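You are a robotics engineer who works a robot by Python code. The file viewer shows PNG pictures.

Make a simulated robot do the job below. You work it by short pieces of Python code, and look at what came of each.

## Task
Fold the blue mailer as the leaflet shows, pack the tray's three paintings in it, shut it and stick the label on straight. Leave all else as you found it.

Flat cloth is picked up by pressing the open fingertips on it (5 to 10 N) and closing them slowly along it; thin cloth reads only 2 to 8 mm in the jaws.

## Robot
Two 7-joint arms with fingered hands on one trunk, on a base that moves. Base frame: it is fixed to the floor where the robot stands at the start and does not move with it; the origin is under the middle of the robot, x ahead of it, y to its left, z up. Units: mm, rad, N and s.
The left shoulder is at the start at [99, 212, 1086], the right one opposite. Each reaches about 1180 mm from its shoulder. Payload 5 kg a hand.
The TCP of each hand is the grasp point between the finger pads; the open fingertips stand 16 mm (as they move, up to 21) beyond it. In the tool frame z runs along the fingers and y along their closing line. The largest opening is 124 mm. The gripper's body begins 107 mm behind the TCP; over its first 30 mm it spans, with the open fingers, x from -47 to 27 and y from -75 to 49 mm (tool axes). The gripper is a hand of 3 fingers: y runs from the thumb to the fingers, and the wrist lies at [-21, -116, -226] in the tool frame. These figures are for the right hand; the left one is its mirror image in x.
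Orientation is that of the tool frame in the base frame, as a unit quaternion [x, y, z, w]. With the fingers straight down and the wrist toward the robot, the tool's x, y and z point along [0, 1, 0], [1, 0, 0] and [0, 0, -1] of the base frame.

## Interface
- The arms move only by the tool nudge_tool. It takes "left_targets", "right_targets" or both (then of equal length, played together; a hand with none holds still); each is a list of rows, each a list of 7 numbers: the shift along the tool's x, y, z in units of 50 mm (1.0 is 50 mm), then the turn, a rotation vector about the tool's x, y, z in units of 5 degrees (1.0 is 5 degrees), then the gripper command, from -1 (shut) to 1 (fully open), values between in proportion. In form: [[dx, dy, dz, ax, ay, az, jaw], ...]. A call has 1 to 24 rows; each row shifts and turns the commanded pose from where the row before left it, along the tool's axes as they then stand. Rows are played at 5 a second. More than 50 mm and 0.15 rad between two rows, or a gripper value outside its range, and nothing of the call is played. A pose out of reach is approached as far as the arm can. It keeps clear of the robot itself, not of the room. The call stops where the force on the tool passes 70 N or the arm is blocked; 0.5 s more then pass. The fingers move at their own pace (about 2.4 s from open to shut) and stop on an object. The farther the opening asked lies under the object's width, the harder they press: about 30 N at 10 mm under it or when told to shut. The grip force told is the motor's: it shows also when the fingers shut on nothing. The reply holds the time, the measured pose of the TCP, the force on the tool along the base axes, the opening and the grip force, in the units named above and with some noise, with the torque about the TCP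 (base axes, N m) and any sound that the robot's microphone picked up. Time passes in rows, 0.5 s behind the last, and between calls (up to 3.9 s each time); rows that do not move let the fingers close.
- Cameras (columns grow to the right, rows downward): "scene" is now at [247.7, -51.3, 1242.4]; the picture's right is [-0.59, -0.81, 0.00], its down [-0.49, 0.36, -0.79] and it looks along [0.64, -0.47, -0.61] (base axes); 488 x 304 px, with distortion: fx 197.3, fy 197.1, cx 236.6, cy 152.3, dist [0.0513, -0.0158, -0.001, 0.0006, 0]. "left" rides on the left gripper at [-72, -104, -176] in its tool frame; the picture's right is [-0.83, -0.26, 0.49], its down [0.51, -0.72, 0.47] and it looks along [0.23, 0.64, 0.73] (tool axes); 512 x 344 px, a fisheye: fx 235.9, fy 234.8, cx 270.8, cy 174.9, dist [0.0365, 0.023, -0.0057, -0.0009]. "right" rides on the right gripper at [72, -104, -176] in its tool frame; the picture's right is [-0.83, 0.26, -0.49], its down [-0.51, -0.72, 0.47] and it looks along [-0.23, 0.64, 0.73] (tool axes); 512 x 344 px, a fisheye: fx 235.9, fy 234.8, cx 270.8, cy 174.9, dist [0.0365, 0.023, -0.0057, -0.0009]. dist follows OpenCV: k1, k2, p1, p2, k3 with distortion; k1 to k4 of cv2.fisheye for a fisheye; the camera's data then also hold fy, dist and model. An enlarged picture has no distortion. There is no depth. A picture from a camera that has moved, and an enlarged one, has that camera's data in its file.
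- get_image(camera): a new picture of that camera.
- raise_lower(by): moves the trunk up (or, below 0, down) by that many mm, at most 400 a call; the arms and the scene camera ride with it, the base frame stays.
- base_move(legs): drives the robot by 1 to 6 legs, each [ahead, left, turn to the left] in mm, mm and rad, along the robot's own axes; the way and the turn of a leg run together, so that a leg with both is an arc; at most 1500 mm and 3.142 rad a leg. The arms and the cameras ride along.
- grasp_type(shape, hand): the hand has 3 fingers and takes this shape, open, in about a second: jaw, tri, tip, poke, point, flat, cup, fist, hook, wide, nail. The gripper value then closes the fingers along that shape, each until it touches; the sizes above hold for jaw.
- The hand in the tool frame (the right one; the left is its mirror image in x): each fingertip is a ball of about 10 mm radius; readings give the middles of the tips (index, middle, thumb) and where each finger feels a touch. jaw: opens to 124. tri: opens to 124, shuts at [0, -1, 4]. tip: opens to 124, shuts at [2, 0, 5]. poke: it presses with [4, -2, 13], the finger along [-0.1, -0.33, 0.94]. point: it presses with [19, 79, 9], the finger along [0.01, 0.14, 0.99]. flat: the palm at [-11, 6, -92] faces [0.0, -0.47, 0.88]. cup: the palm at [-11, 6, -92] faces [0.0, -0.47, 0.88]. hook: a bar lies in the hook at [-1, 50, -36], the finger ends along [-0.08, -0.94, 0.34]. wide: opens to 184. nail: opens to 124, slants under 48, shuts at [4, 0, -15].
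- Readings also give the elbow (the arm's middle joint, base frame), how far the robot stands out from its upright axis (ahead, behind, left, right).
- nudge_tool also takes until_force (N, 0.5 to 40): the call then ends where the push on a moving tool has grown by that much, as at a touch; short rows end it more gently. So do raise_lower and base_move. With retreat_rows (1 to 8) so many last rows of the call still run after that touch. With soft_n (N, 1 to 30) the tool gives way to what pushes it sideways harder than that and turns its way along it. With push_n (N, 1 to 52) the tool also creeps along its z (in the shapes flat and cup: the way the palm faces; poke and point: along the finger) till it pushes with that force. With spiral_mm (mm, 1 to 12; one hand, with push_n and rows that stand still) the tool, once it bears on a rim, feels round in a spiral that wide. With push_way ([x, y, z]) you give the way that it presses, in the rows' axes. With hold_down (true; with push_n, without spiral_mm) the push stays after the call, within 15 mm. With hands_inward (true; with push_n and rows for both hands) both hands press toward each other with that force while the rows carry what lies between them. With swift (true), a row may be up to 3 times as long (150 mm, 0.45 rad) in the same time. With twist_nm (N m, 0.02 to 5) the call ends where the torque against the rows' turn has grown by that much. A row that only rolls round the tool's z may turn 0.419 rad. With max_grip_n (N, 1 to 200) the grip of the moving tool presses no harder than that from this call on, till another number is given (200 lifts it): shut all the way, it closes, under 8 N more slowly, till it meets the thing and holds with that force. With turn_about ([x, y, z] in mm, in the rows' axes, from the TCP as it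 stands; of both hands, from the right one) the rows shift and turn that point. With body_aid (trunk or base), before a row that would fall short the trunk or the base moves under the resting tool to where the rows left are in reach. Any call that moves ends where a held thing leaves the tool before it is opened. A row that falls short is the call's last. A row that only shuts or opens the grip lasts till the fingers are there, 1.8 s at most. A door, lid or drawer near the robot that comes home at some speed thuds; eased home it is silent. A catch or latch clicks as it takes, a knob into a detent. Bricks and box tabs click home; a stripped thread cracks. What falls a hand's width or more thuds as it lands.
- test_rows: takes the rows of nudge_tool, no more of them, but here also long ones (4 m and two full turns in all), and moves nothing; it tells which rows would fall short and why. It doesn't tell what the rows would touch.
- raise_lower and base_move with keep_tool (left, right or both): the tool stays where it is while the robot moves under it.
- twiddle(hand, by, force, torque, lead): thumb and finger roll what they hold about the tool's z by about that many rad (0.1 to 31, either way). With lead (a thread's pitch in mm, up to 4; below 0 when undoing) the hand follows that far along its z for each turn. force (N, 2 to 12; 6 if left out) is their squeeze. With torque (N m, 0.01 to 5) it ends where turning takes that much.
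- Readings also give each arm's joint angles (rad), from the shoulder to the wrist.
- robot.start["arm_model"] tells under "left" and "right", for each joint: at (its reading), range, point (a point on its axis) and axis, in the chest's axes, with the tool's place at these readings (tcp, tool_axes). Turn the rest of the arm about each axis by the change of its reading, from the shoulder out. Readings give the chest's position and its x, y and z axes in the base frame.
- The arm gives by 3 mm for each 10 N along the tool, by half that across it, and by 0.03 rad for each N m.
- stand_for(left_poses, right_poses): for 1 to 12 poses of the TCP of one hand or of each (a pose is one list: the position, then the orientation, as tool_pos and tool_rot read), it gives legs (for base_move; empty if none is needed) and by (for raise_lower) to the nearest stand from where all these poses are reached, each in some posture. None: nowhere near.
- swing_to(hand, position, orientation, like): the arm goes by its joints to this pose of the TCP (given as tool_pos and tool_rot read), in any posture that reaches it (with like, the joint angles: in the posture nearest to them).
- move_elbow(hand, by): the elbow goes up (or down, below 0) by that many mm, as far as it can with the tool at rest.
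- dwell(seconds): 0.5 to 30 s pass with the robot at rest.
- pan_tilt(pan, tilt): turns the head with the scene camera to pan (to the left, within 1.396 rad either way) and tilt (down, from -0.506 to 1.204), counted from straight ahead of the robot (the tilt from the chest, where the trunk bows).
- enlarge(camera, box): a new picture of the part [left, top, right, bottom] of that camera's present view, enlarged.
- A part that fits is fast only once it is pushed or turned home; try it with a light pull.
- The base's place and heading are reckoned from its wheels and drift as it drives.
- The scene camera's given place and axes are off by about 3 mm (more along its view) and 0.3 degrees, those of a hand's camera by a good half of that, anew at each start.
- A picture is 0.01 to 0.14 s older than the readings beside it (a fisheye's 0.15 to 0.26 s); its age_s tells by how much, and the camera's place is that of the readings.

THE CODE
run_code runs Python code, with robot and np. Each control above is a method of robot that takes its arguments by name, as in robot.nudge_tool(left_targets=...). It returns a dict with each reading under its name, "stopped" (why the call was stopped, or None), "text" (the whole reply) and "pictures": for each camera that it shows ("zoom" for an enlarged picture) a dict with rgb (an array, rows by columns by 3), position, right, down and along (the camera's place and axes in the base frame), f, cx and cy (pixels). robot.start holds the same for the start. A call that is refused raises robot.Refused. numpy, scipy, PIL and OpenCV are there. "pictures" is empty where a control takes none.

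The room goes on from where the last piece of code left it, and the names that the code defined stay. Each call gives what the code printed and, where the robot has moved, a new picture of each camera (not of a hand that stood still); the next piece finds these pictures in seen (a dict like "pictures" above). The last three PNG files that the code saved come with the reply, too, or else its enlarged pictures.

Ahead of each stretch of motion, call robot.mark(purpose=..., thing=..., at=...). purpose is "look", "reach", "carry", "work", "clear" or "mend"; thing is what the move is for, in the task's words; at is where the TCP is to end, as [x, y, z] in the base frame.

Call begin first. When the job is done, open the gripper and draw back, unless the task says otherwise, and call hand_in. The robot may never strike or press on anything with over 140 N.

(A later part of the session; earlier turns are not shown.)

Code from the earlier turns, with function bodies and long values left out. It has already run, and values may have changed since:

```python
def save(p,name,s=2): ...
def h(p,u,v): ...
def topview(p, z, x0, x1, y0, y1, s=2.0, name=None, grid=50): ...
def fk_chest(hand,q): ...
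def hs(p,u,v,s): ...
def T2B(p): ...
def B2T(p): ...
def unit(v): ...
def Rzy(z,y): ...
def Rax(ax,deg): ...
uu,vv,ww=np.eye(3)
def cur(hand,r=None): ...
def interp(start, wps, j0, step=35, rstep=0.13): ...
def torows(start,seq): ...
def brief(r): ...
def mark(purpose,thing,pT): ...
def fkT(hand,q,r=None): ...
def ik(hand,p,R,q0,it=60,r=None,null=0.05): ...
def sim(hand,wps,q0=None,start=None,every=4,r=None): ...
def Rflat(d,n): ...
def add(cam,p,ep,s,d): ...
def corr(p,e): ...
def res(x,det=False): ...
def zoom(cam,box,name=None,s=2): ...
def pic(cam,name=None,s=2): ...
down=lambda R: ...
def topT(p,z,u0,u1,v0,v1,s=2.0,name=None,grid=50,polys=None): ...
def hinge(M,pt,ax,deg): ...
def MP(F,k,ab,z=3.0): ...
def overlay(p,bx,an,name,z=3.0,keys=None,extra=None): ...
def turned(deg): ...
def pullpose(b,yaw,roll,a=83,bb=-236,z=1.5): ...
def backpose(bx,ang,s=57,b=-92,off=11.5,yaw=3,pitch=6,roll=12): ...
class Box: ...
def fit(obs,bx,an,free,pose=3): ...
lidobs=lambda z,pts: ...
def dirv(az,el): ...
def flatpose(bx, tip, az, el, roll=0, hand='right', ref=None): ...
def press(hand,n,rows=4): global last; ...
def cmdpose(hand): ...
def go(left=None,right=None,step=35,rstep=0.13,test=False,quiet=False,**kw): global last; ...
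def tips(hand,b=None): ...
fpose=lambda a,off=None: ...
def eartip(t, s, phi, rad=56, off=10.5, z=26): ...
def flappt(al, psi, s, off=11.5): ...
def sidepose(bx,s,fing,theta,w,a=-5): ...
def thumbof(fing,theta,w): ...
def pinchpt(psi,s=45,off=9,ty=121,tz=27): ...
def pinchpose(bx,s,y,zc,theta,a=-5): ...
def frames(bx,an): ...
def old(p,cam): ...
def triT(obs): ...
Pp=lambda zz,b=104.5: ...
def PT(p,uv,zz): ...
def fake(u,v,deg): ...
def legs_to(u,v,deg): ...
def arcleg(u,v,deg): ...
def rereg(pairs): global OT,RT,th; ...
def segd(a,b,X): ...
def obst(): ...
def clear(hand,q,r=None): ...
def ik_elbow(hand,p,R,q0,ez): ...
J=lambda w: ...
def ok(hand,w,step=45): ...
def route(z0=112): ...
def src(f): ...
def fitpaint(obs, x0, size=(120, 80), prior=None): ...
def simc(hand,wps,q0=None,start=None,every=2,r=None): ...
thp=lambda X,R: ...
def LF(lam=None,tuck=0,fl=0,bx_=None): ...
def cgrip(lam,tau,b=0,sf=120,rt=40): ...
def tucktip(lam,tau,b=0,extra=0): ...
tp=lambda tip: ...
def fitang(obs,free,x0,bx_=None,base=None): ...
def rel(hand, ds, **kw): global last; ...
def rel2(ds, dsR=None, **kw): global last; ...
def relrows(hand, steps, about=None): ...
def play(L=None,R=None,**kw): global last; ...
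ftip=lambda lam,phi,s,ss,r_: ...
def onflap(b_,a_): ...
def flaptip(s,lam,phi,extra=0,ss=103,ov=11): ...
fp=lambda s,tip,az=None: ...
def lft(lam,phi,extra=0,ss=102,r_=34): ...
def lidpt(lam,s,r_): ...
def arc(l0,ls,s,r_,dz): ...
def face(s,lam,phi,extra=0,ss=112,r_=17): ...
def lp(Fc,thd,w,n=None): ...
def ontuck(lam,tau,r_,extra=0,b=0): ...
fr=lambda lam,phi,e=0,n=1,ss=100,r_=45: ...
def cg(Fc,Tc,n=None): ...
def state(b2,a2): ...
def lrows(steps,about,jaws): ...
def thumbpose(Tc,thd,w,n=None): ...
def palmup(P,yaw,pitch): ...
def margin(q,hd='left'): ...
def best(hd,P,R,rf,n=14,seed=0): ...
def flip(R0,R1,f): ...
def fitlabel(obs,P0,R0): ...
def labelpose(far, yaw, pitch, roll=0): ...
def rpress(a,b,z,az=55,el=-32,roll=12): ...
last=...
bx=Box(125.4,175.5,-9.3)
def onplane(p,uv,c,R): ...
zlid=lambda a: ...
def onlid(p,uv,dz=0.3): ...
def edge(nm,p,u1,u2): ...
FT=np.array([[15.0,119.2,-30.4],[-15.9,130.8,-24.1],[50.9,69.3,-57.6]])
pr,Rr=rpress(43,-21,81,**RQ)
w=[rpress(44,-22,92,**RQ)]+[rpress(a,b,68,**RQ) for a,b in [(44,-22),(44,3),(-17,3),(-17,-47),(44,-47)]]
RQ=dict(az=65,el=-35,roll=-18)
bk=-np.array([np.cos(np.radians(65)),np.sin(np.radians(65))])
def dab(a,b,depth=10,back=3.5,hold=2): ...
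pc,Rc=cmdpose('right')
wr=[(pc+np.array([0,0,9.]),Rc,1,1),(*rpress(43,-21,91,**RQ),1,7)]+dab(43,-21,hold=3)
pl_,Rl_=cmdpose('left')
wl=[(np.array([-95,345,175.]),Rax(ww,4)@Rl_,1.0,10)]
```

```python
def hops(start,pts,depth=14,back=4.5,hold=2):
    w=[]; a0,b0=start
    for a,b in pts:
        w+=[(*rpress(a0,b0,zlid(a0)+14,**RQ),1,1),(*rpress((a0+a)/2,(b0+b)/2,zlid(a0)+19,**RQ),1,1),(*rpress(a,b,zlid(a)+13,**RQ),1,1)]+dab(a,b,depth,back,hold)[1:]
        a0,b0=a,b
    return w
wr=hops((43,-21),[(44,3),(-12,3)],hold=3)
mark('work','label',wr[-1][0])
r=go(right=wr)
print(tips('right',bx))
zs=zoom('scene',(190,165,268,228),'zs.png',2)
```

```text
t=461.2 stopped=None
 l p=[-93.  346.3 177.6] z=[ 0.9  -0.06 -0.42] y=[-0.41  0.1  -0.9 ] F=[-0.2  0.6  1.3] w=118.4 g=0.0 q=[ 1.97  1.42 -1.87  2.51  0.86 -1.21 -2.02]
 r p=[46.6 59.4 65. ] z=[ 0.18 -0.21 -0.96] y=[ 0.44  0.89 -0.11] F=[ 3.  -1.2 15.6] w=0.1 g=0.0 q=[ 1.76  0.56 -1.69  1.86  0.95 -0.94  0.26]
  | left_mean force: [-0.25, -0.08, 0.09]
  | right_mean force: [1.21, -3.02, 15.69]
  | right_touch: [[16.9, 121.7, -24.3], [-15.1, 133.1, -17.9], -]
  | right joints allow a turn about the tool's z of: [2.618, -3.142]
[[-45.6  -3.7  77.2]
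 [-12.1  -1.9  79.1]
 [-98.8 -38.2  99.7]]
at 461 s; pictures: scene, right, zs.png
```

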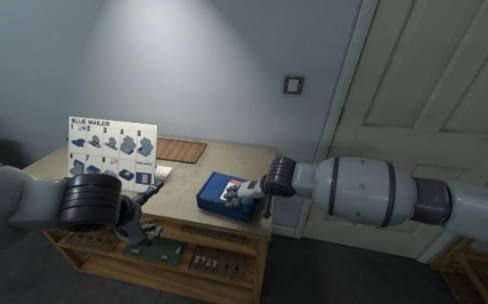

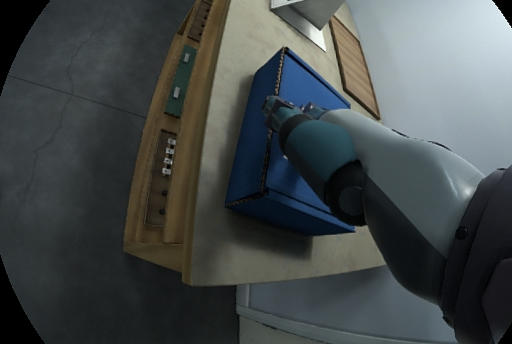

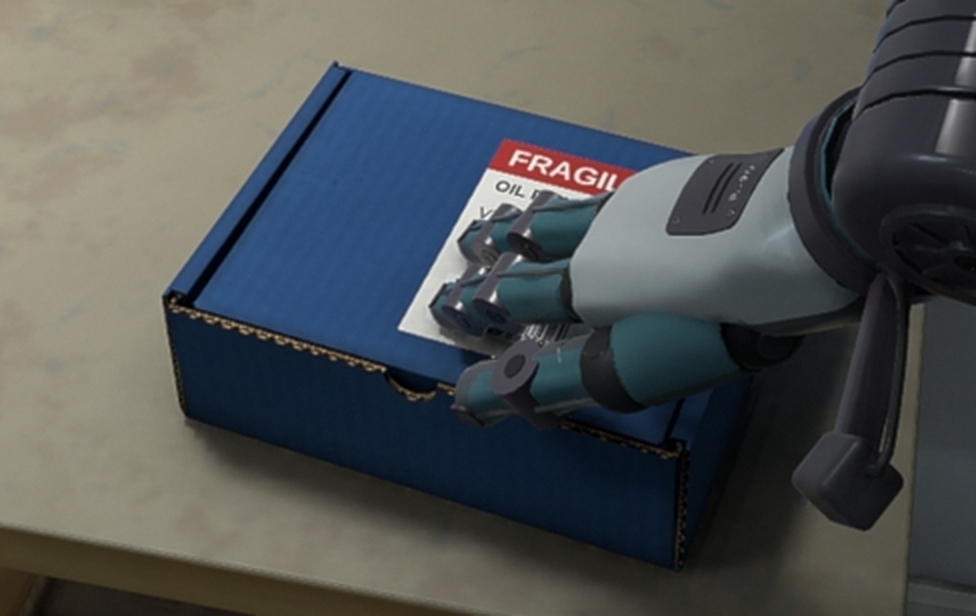

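```python
wr=hops((-12,3),[(-12,-21),(-12,-44),(44,-44)],depth=12.5,back=3.5,hold=3)
mark('work','label',wr[-1][0])
r=go(right=wr)
print(tips('right',bx))
wc=[(*rpress(44,-44,92,**RQ),1,1),(*rpress(30,-65,135,az=60,el=-30,roll=-10),1,2),(*rpress(-50,-200,200,az=45,el=-20,roll=0),1,6)]
if not r['stopped'] and ok('right',wc):
    mark('clear','label',wc[-1][0])
    r=go(right=wc)
zs=zoom('scene',(190,165,268,228),'zs.png',2)
```

```text
t=466.5 stopped=None
 l p=[-94.1 346.5 178.3] z=[ 0.9  -0.06 -0.42] y=[-0.42  0.09 -0.9 ] F=[ 0.2 -0.2  0.8] w=118.4 g=0.0 q=[ 1.97  1.43 -1.87  2.51  0.86 -1.21 -2.02]
 r p=[90.6  7.3 66.8] z=[ 0.18 -0.22 -0.96] y=[ 0.41  0.9  -0.13] F=[-3.7 -2.5 19. ] w=0.1 g=0.1 q=[ 1.78  0.62 -1.69  1.76  1.1  -0.87  0.04]
  | left_mean force: [-0.01, 0.07, -0.1]
  | right_mean force: [-4.27, -2.91, 19.24]
  | right_touch: [[16.9, 120.7, -25.0], [-12.4, 133.4, -20.1], -]
  | right joints allow a turn about the tool's z of: [2.793, -2.967]
[[  2.4 -48.3  78. ]
 [ 35.2 -42.1  78. ]
 [-49.6 -83.3 100.2]]
t=468.9 stopped=None
 l p=[-93.  346.6 176.2] z=[ 0.9  -0.07 -0.42] y=[-0.42  0.1  -0.9 ] F=[ 0.9 -0.1 -1. ] w=118.4 g=0.0 q=[ 1.97  1.42 -1.87  2.51  0.86 -1.21 -2.02]
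 r p=[-63.8 -68.5 164.7] z=[ 0.08  0.02 -1.  ] y=[0.82 0.57 0.08] F=[ 0.3 -1.1 -0.6] w=119.0 g=0.1 q=[ 1.72  1.01 -1.54  2.34  0.8  -1.04  0.87]
  | right joints allow a turn about the tool's z of: [1.92, -3.84]
at 469 s; pictures: scene, right, zs.png
```

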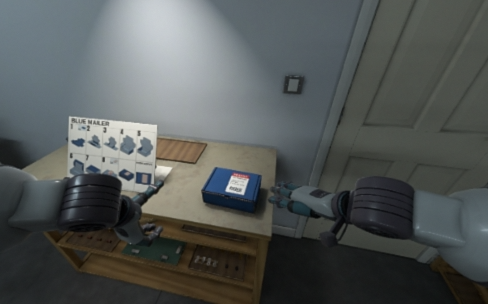

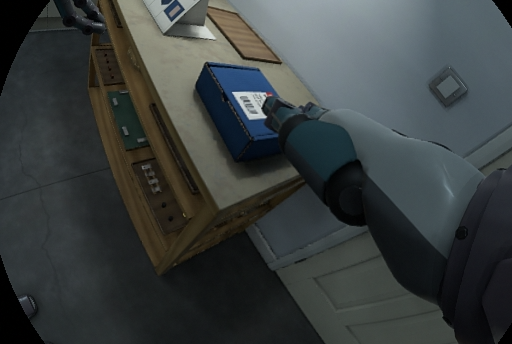

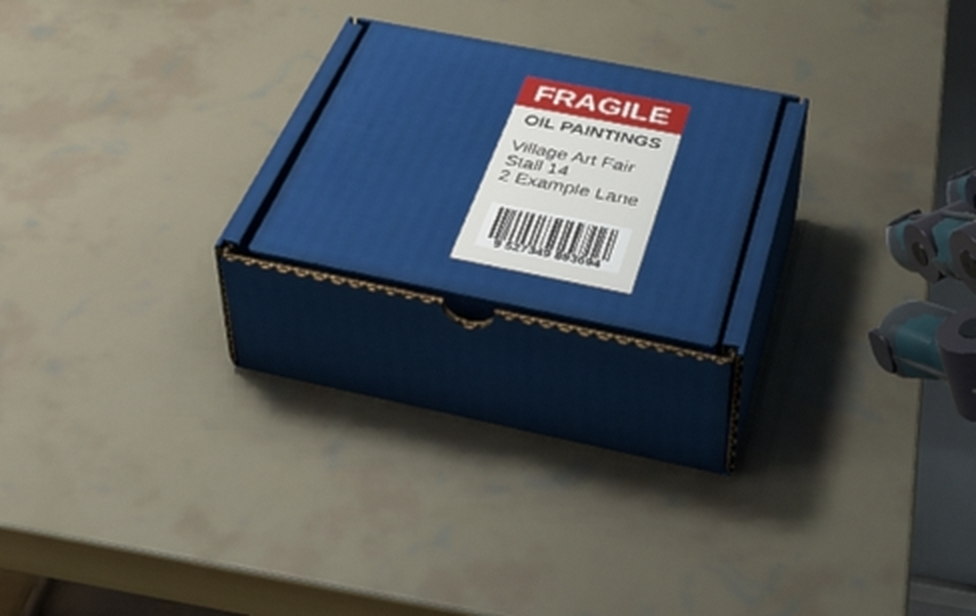

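```python
LC=[(373,22),(783,97),(718,345),(248,252)]
LB=[(527,76),(690,104),(631,294),(450,258)]
C5=np.array([PT(zs,uv,z) for uv,z in zip(LC,[73,73,69.5,69.5])]); print(np.round(C5,1))
cen=C5.mean(0); ya=np.mean([np.degrees(np.arctan2(*(C5[0]-C5[3])[[1,0]])),np.degrees(np.arctan2(*(C5[1]-C5[2])[[1,0]])),np.degrees(np.arctan2(*(C5[0]-C5[1])[[1,0]]))-90,np.degrees(np.arctan2(*(C5[3]-C5[2])[[1,0]]))-90])
print(np.round(cen,1),ya,np.round(bx.inv(cen),1))
bx_old=bx; bx=Box(cen[0],cen[1],ya)
for uv in LC+LB: print(np.round(onlid(zs,uv),1))
for t in [(2.4,-48.3,78),(35.2,-42.1,78)]: print('last press at',np.round(bx.inv(bx_old.P(t)),1))
zr=zoom('right',(190,45,310,165),'zr.png',2)
```

```text
[[250.6 262.2  73. ]
 [235.1  67.   73. ]
 [ 87.5  77.   69.5]
 [ 99.3 272.7  69.5]]
[168.1 169.7  71.3] -3.9538675433420107 [43.1  1.2 71.3]
[75.5 97.8 73.3]
[ 73.5 -97.9  73.3]
[-74.3 -98.1  69.8]
[-76.1  97.8  69.8]
[57.5 17.1 72.9]
[ 58.3 -58.5  72.9]
[-57.6 -59.3  70.2]
[-57.8  16.7  70.2]
last press at [-45.1 -45.5  78. ]
last press at [-11.9 -42.4  78. ]
at 469 s; pictures: zr.png
```

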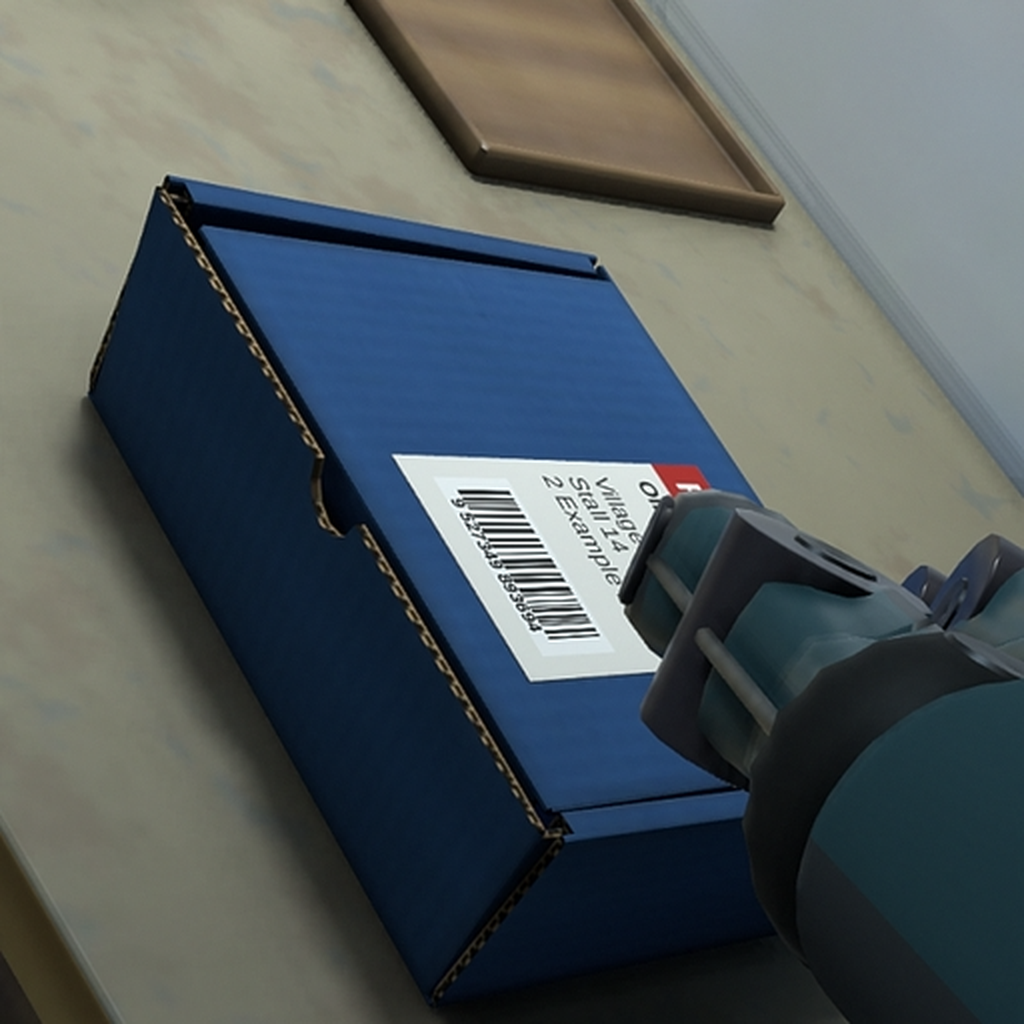

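```python
wr=[(*rpress(22,-80,140,az=60,el=-30,roll=-12),1,5),(*rpress(42,-45,100,**RQ),1,3),(*rpress(44,-43,87,**RQ),1,1)]+dab(44,-43,depth=13,back=3.5,hold=3)
if ok('right',wr):
    mark('mend','label',wr[-1][0])
    r=go(right=wr)
    print(tips('right',bx))
    p,R=cur('right')
    wc=[(p+np.array([0,0,28.]),R,1,2),(*rpress(25,-70,145,az=60,el=-30,roll=-10),1,2),(*rpress(-130,-230,210,az=35,el=-15,roll=0),1,7)]
    if not r['stopped'] and ok('right',wc):
        mark('clear','label',wc[-1][0])
        r=go(right=wc)
zs=zoom('scene',(192,160,270,223),'zs.png',2)
```

```text
t=472.4 stopped=None
 l p=[-92.7 345.5 176.7] z=[ 0.9  -0.06 -0.42] y=[-0.42  0.09 -0.9 ] F=[ 0.  -0.9  1. ] w=118.4 g=0.0 q=[ 1.97  1.42 -1.87  2.51  0.86 -1.21 -2.02]
 r p=[152.5   0.7  64.9] z=[ 0.21 -0.17 -0.96] y=[ 0.35  0.93 -0.09] F=[ 0.1 -3.  12.9] w=0.1 g=0.0 q=[ 1.79  0.58 -1.69  1.58  1.28 -0.77 -0.22]
  | left_mean force: [-0.26, 0.16, 0.06]
  | right_mean force: [-0.84, -3.07, 11.88]
  | right_touch: [[17.1, 119.6, -24.2], [-14.0, 133.0, -18.0], -]
  | right joints allow a turn about the tool's z of: [2.967, -2.793]
[[  7.4 -47.5  80.1]
 [ 43.1 -43.6  80.9]
 [-44.7 -81.8 101.4]]
t=475.2 stopped=None
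 l p=[-92.  346.8 175.1] z=[ 0.9  -0.06 -0.42] y=[-0.42  0.1  -0.9 ] F=[ 0.1 -0.2 -0.1] w=118.4 g=0.0 q=[ 1.97  1.43 -1.87  2.51  0.86 -1.21 -2.02]
 r p=[-87.  -98.2 164.5] z=[ 0.17  0.07 -0.98] y=[0.84 0.51 0.18] F=[ 0.5  0.3 -0.5] w=119.2 g=0.1 q=[ 1.66  1.13 -1.54  2.45  0.61 -0.99  0.99]
  | right joints allow a turn about the tool's z of: [1.745, -4.189]
at 475 s; pictures: scene, right, zs.png
```

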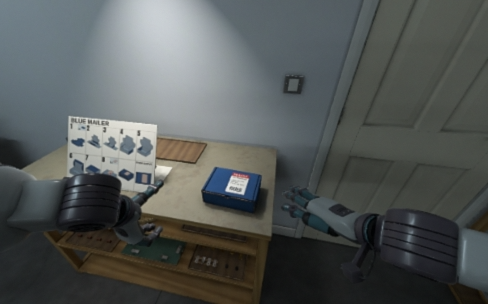

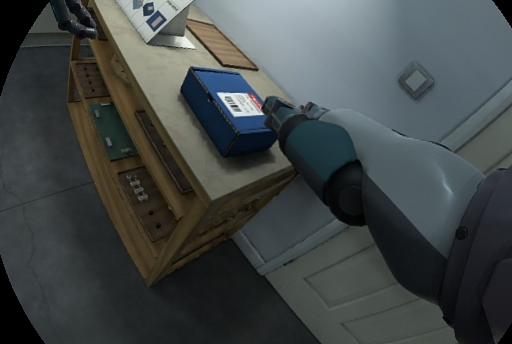

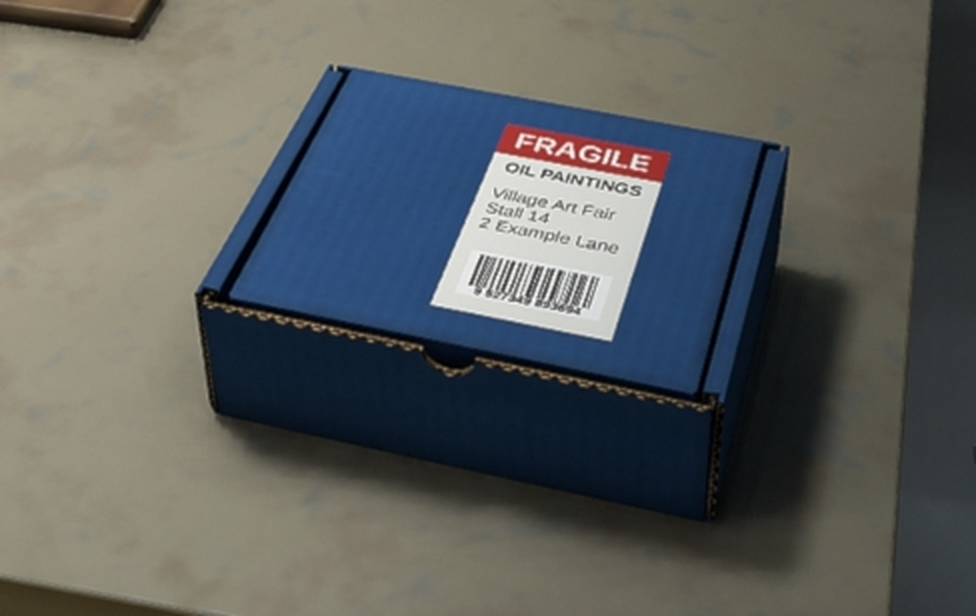

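```python
LC=[(351,70),(763,143),(698,395),(229,299)]
LB=[(507,124),(671,152),(611,341),(430,305)]
for uv in LC+LB: print(np.round(onlid(zs,uv),1))
z1=zoom('scene',(62,110,166,196),'z1.png',2)
z2=zoom('scene',(10,105,290,275),'z2.png',2)
z3=zoom('left',(390,120,512,260),'z3.png',2)
```

```text
[74.6 98.7 73.3]
[ 74.2 -97.5  73.3]
[-75.7 -98.1  69.8]
[-75.9  97.6  69.8]
[56.9 17.2 72.9]
[ 57.8 -58.8  72.9]
[-57.5 -59.   70.2]
[-57.8  16.9  70.2]
at 475 s; pictures: z1.png, z2.png, z3.png
```

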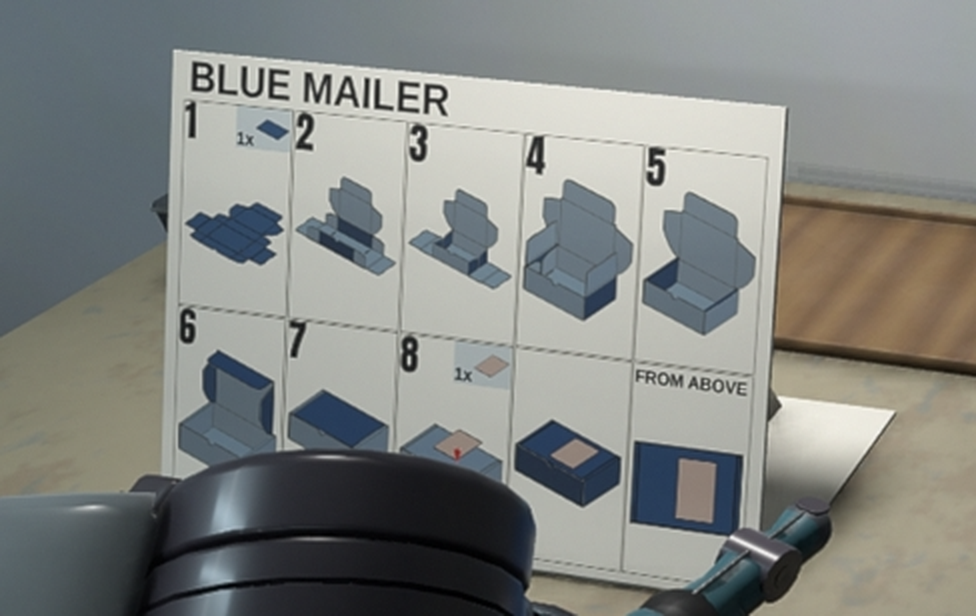

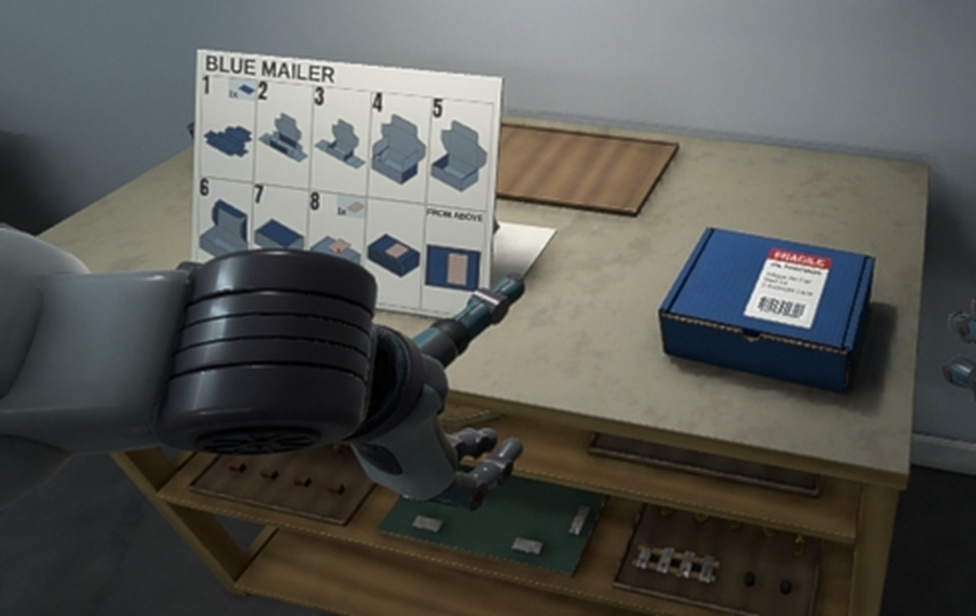

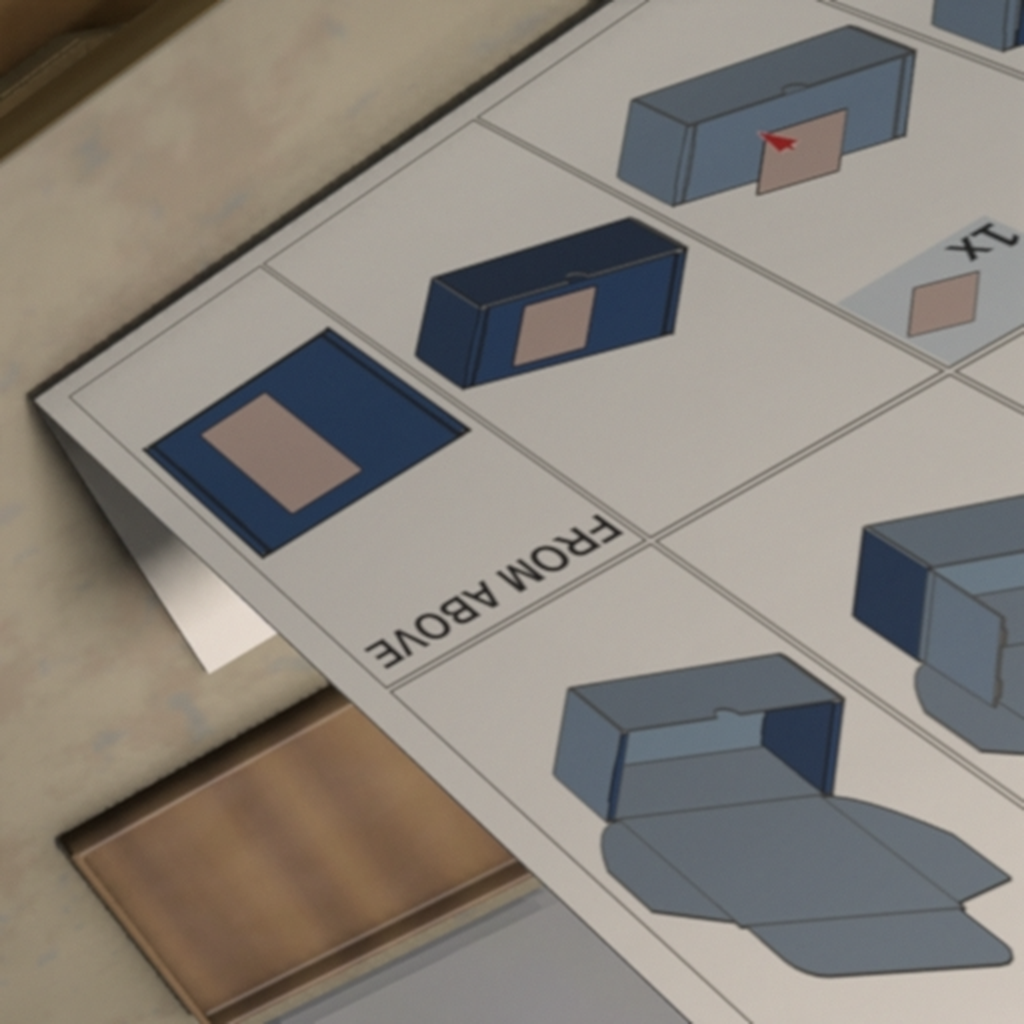

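Request:
hand_in()

```text
Handed in.
```

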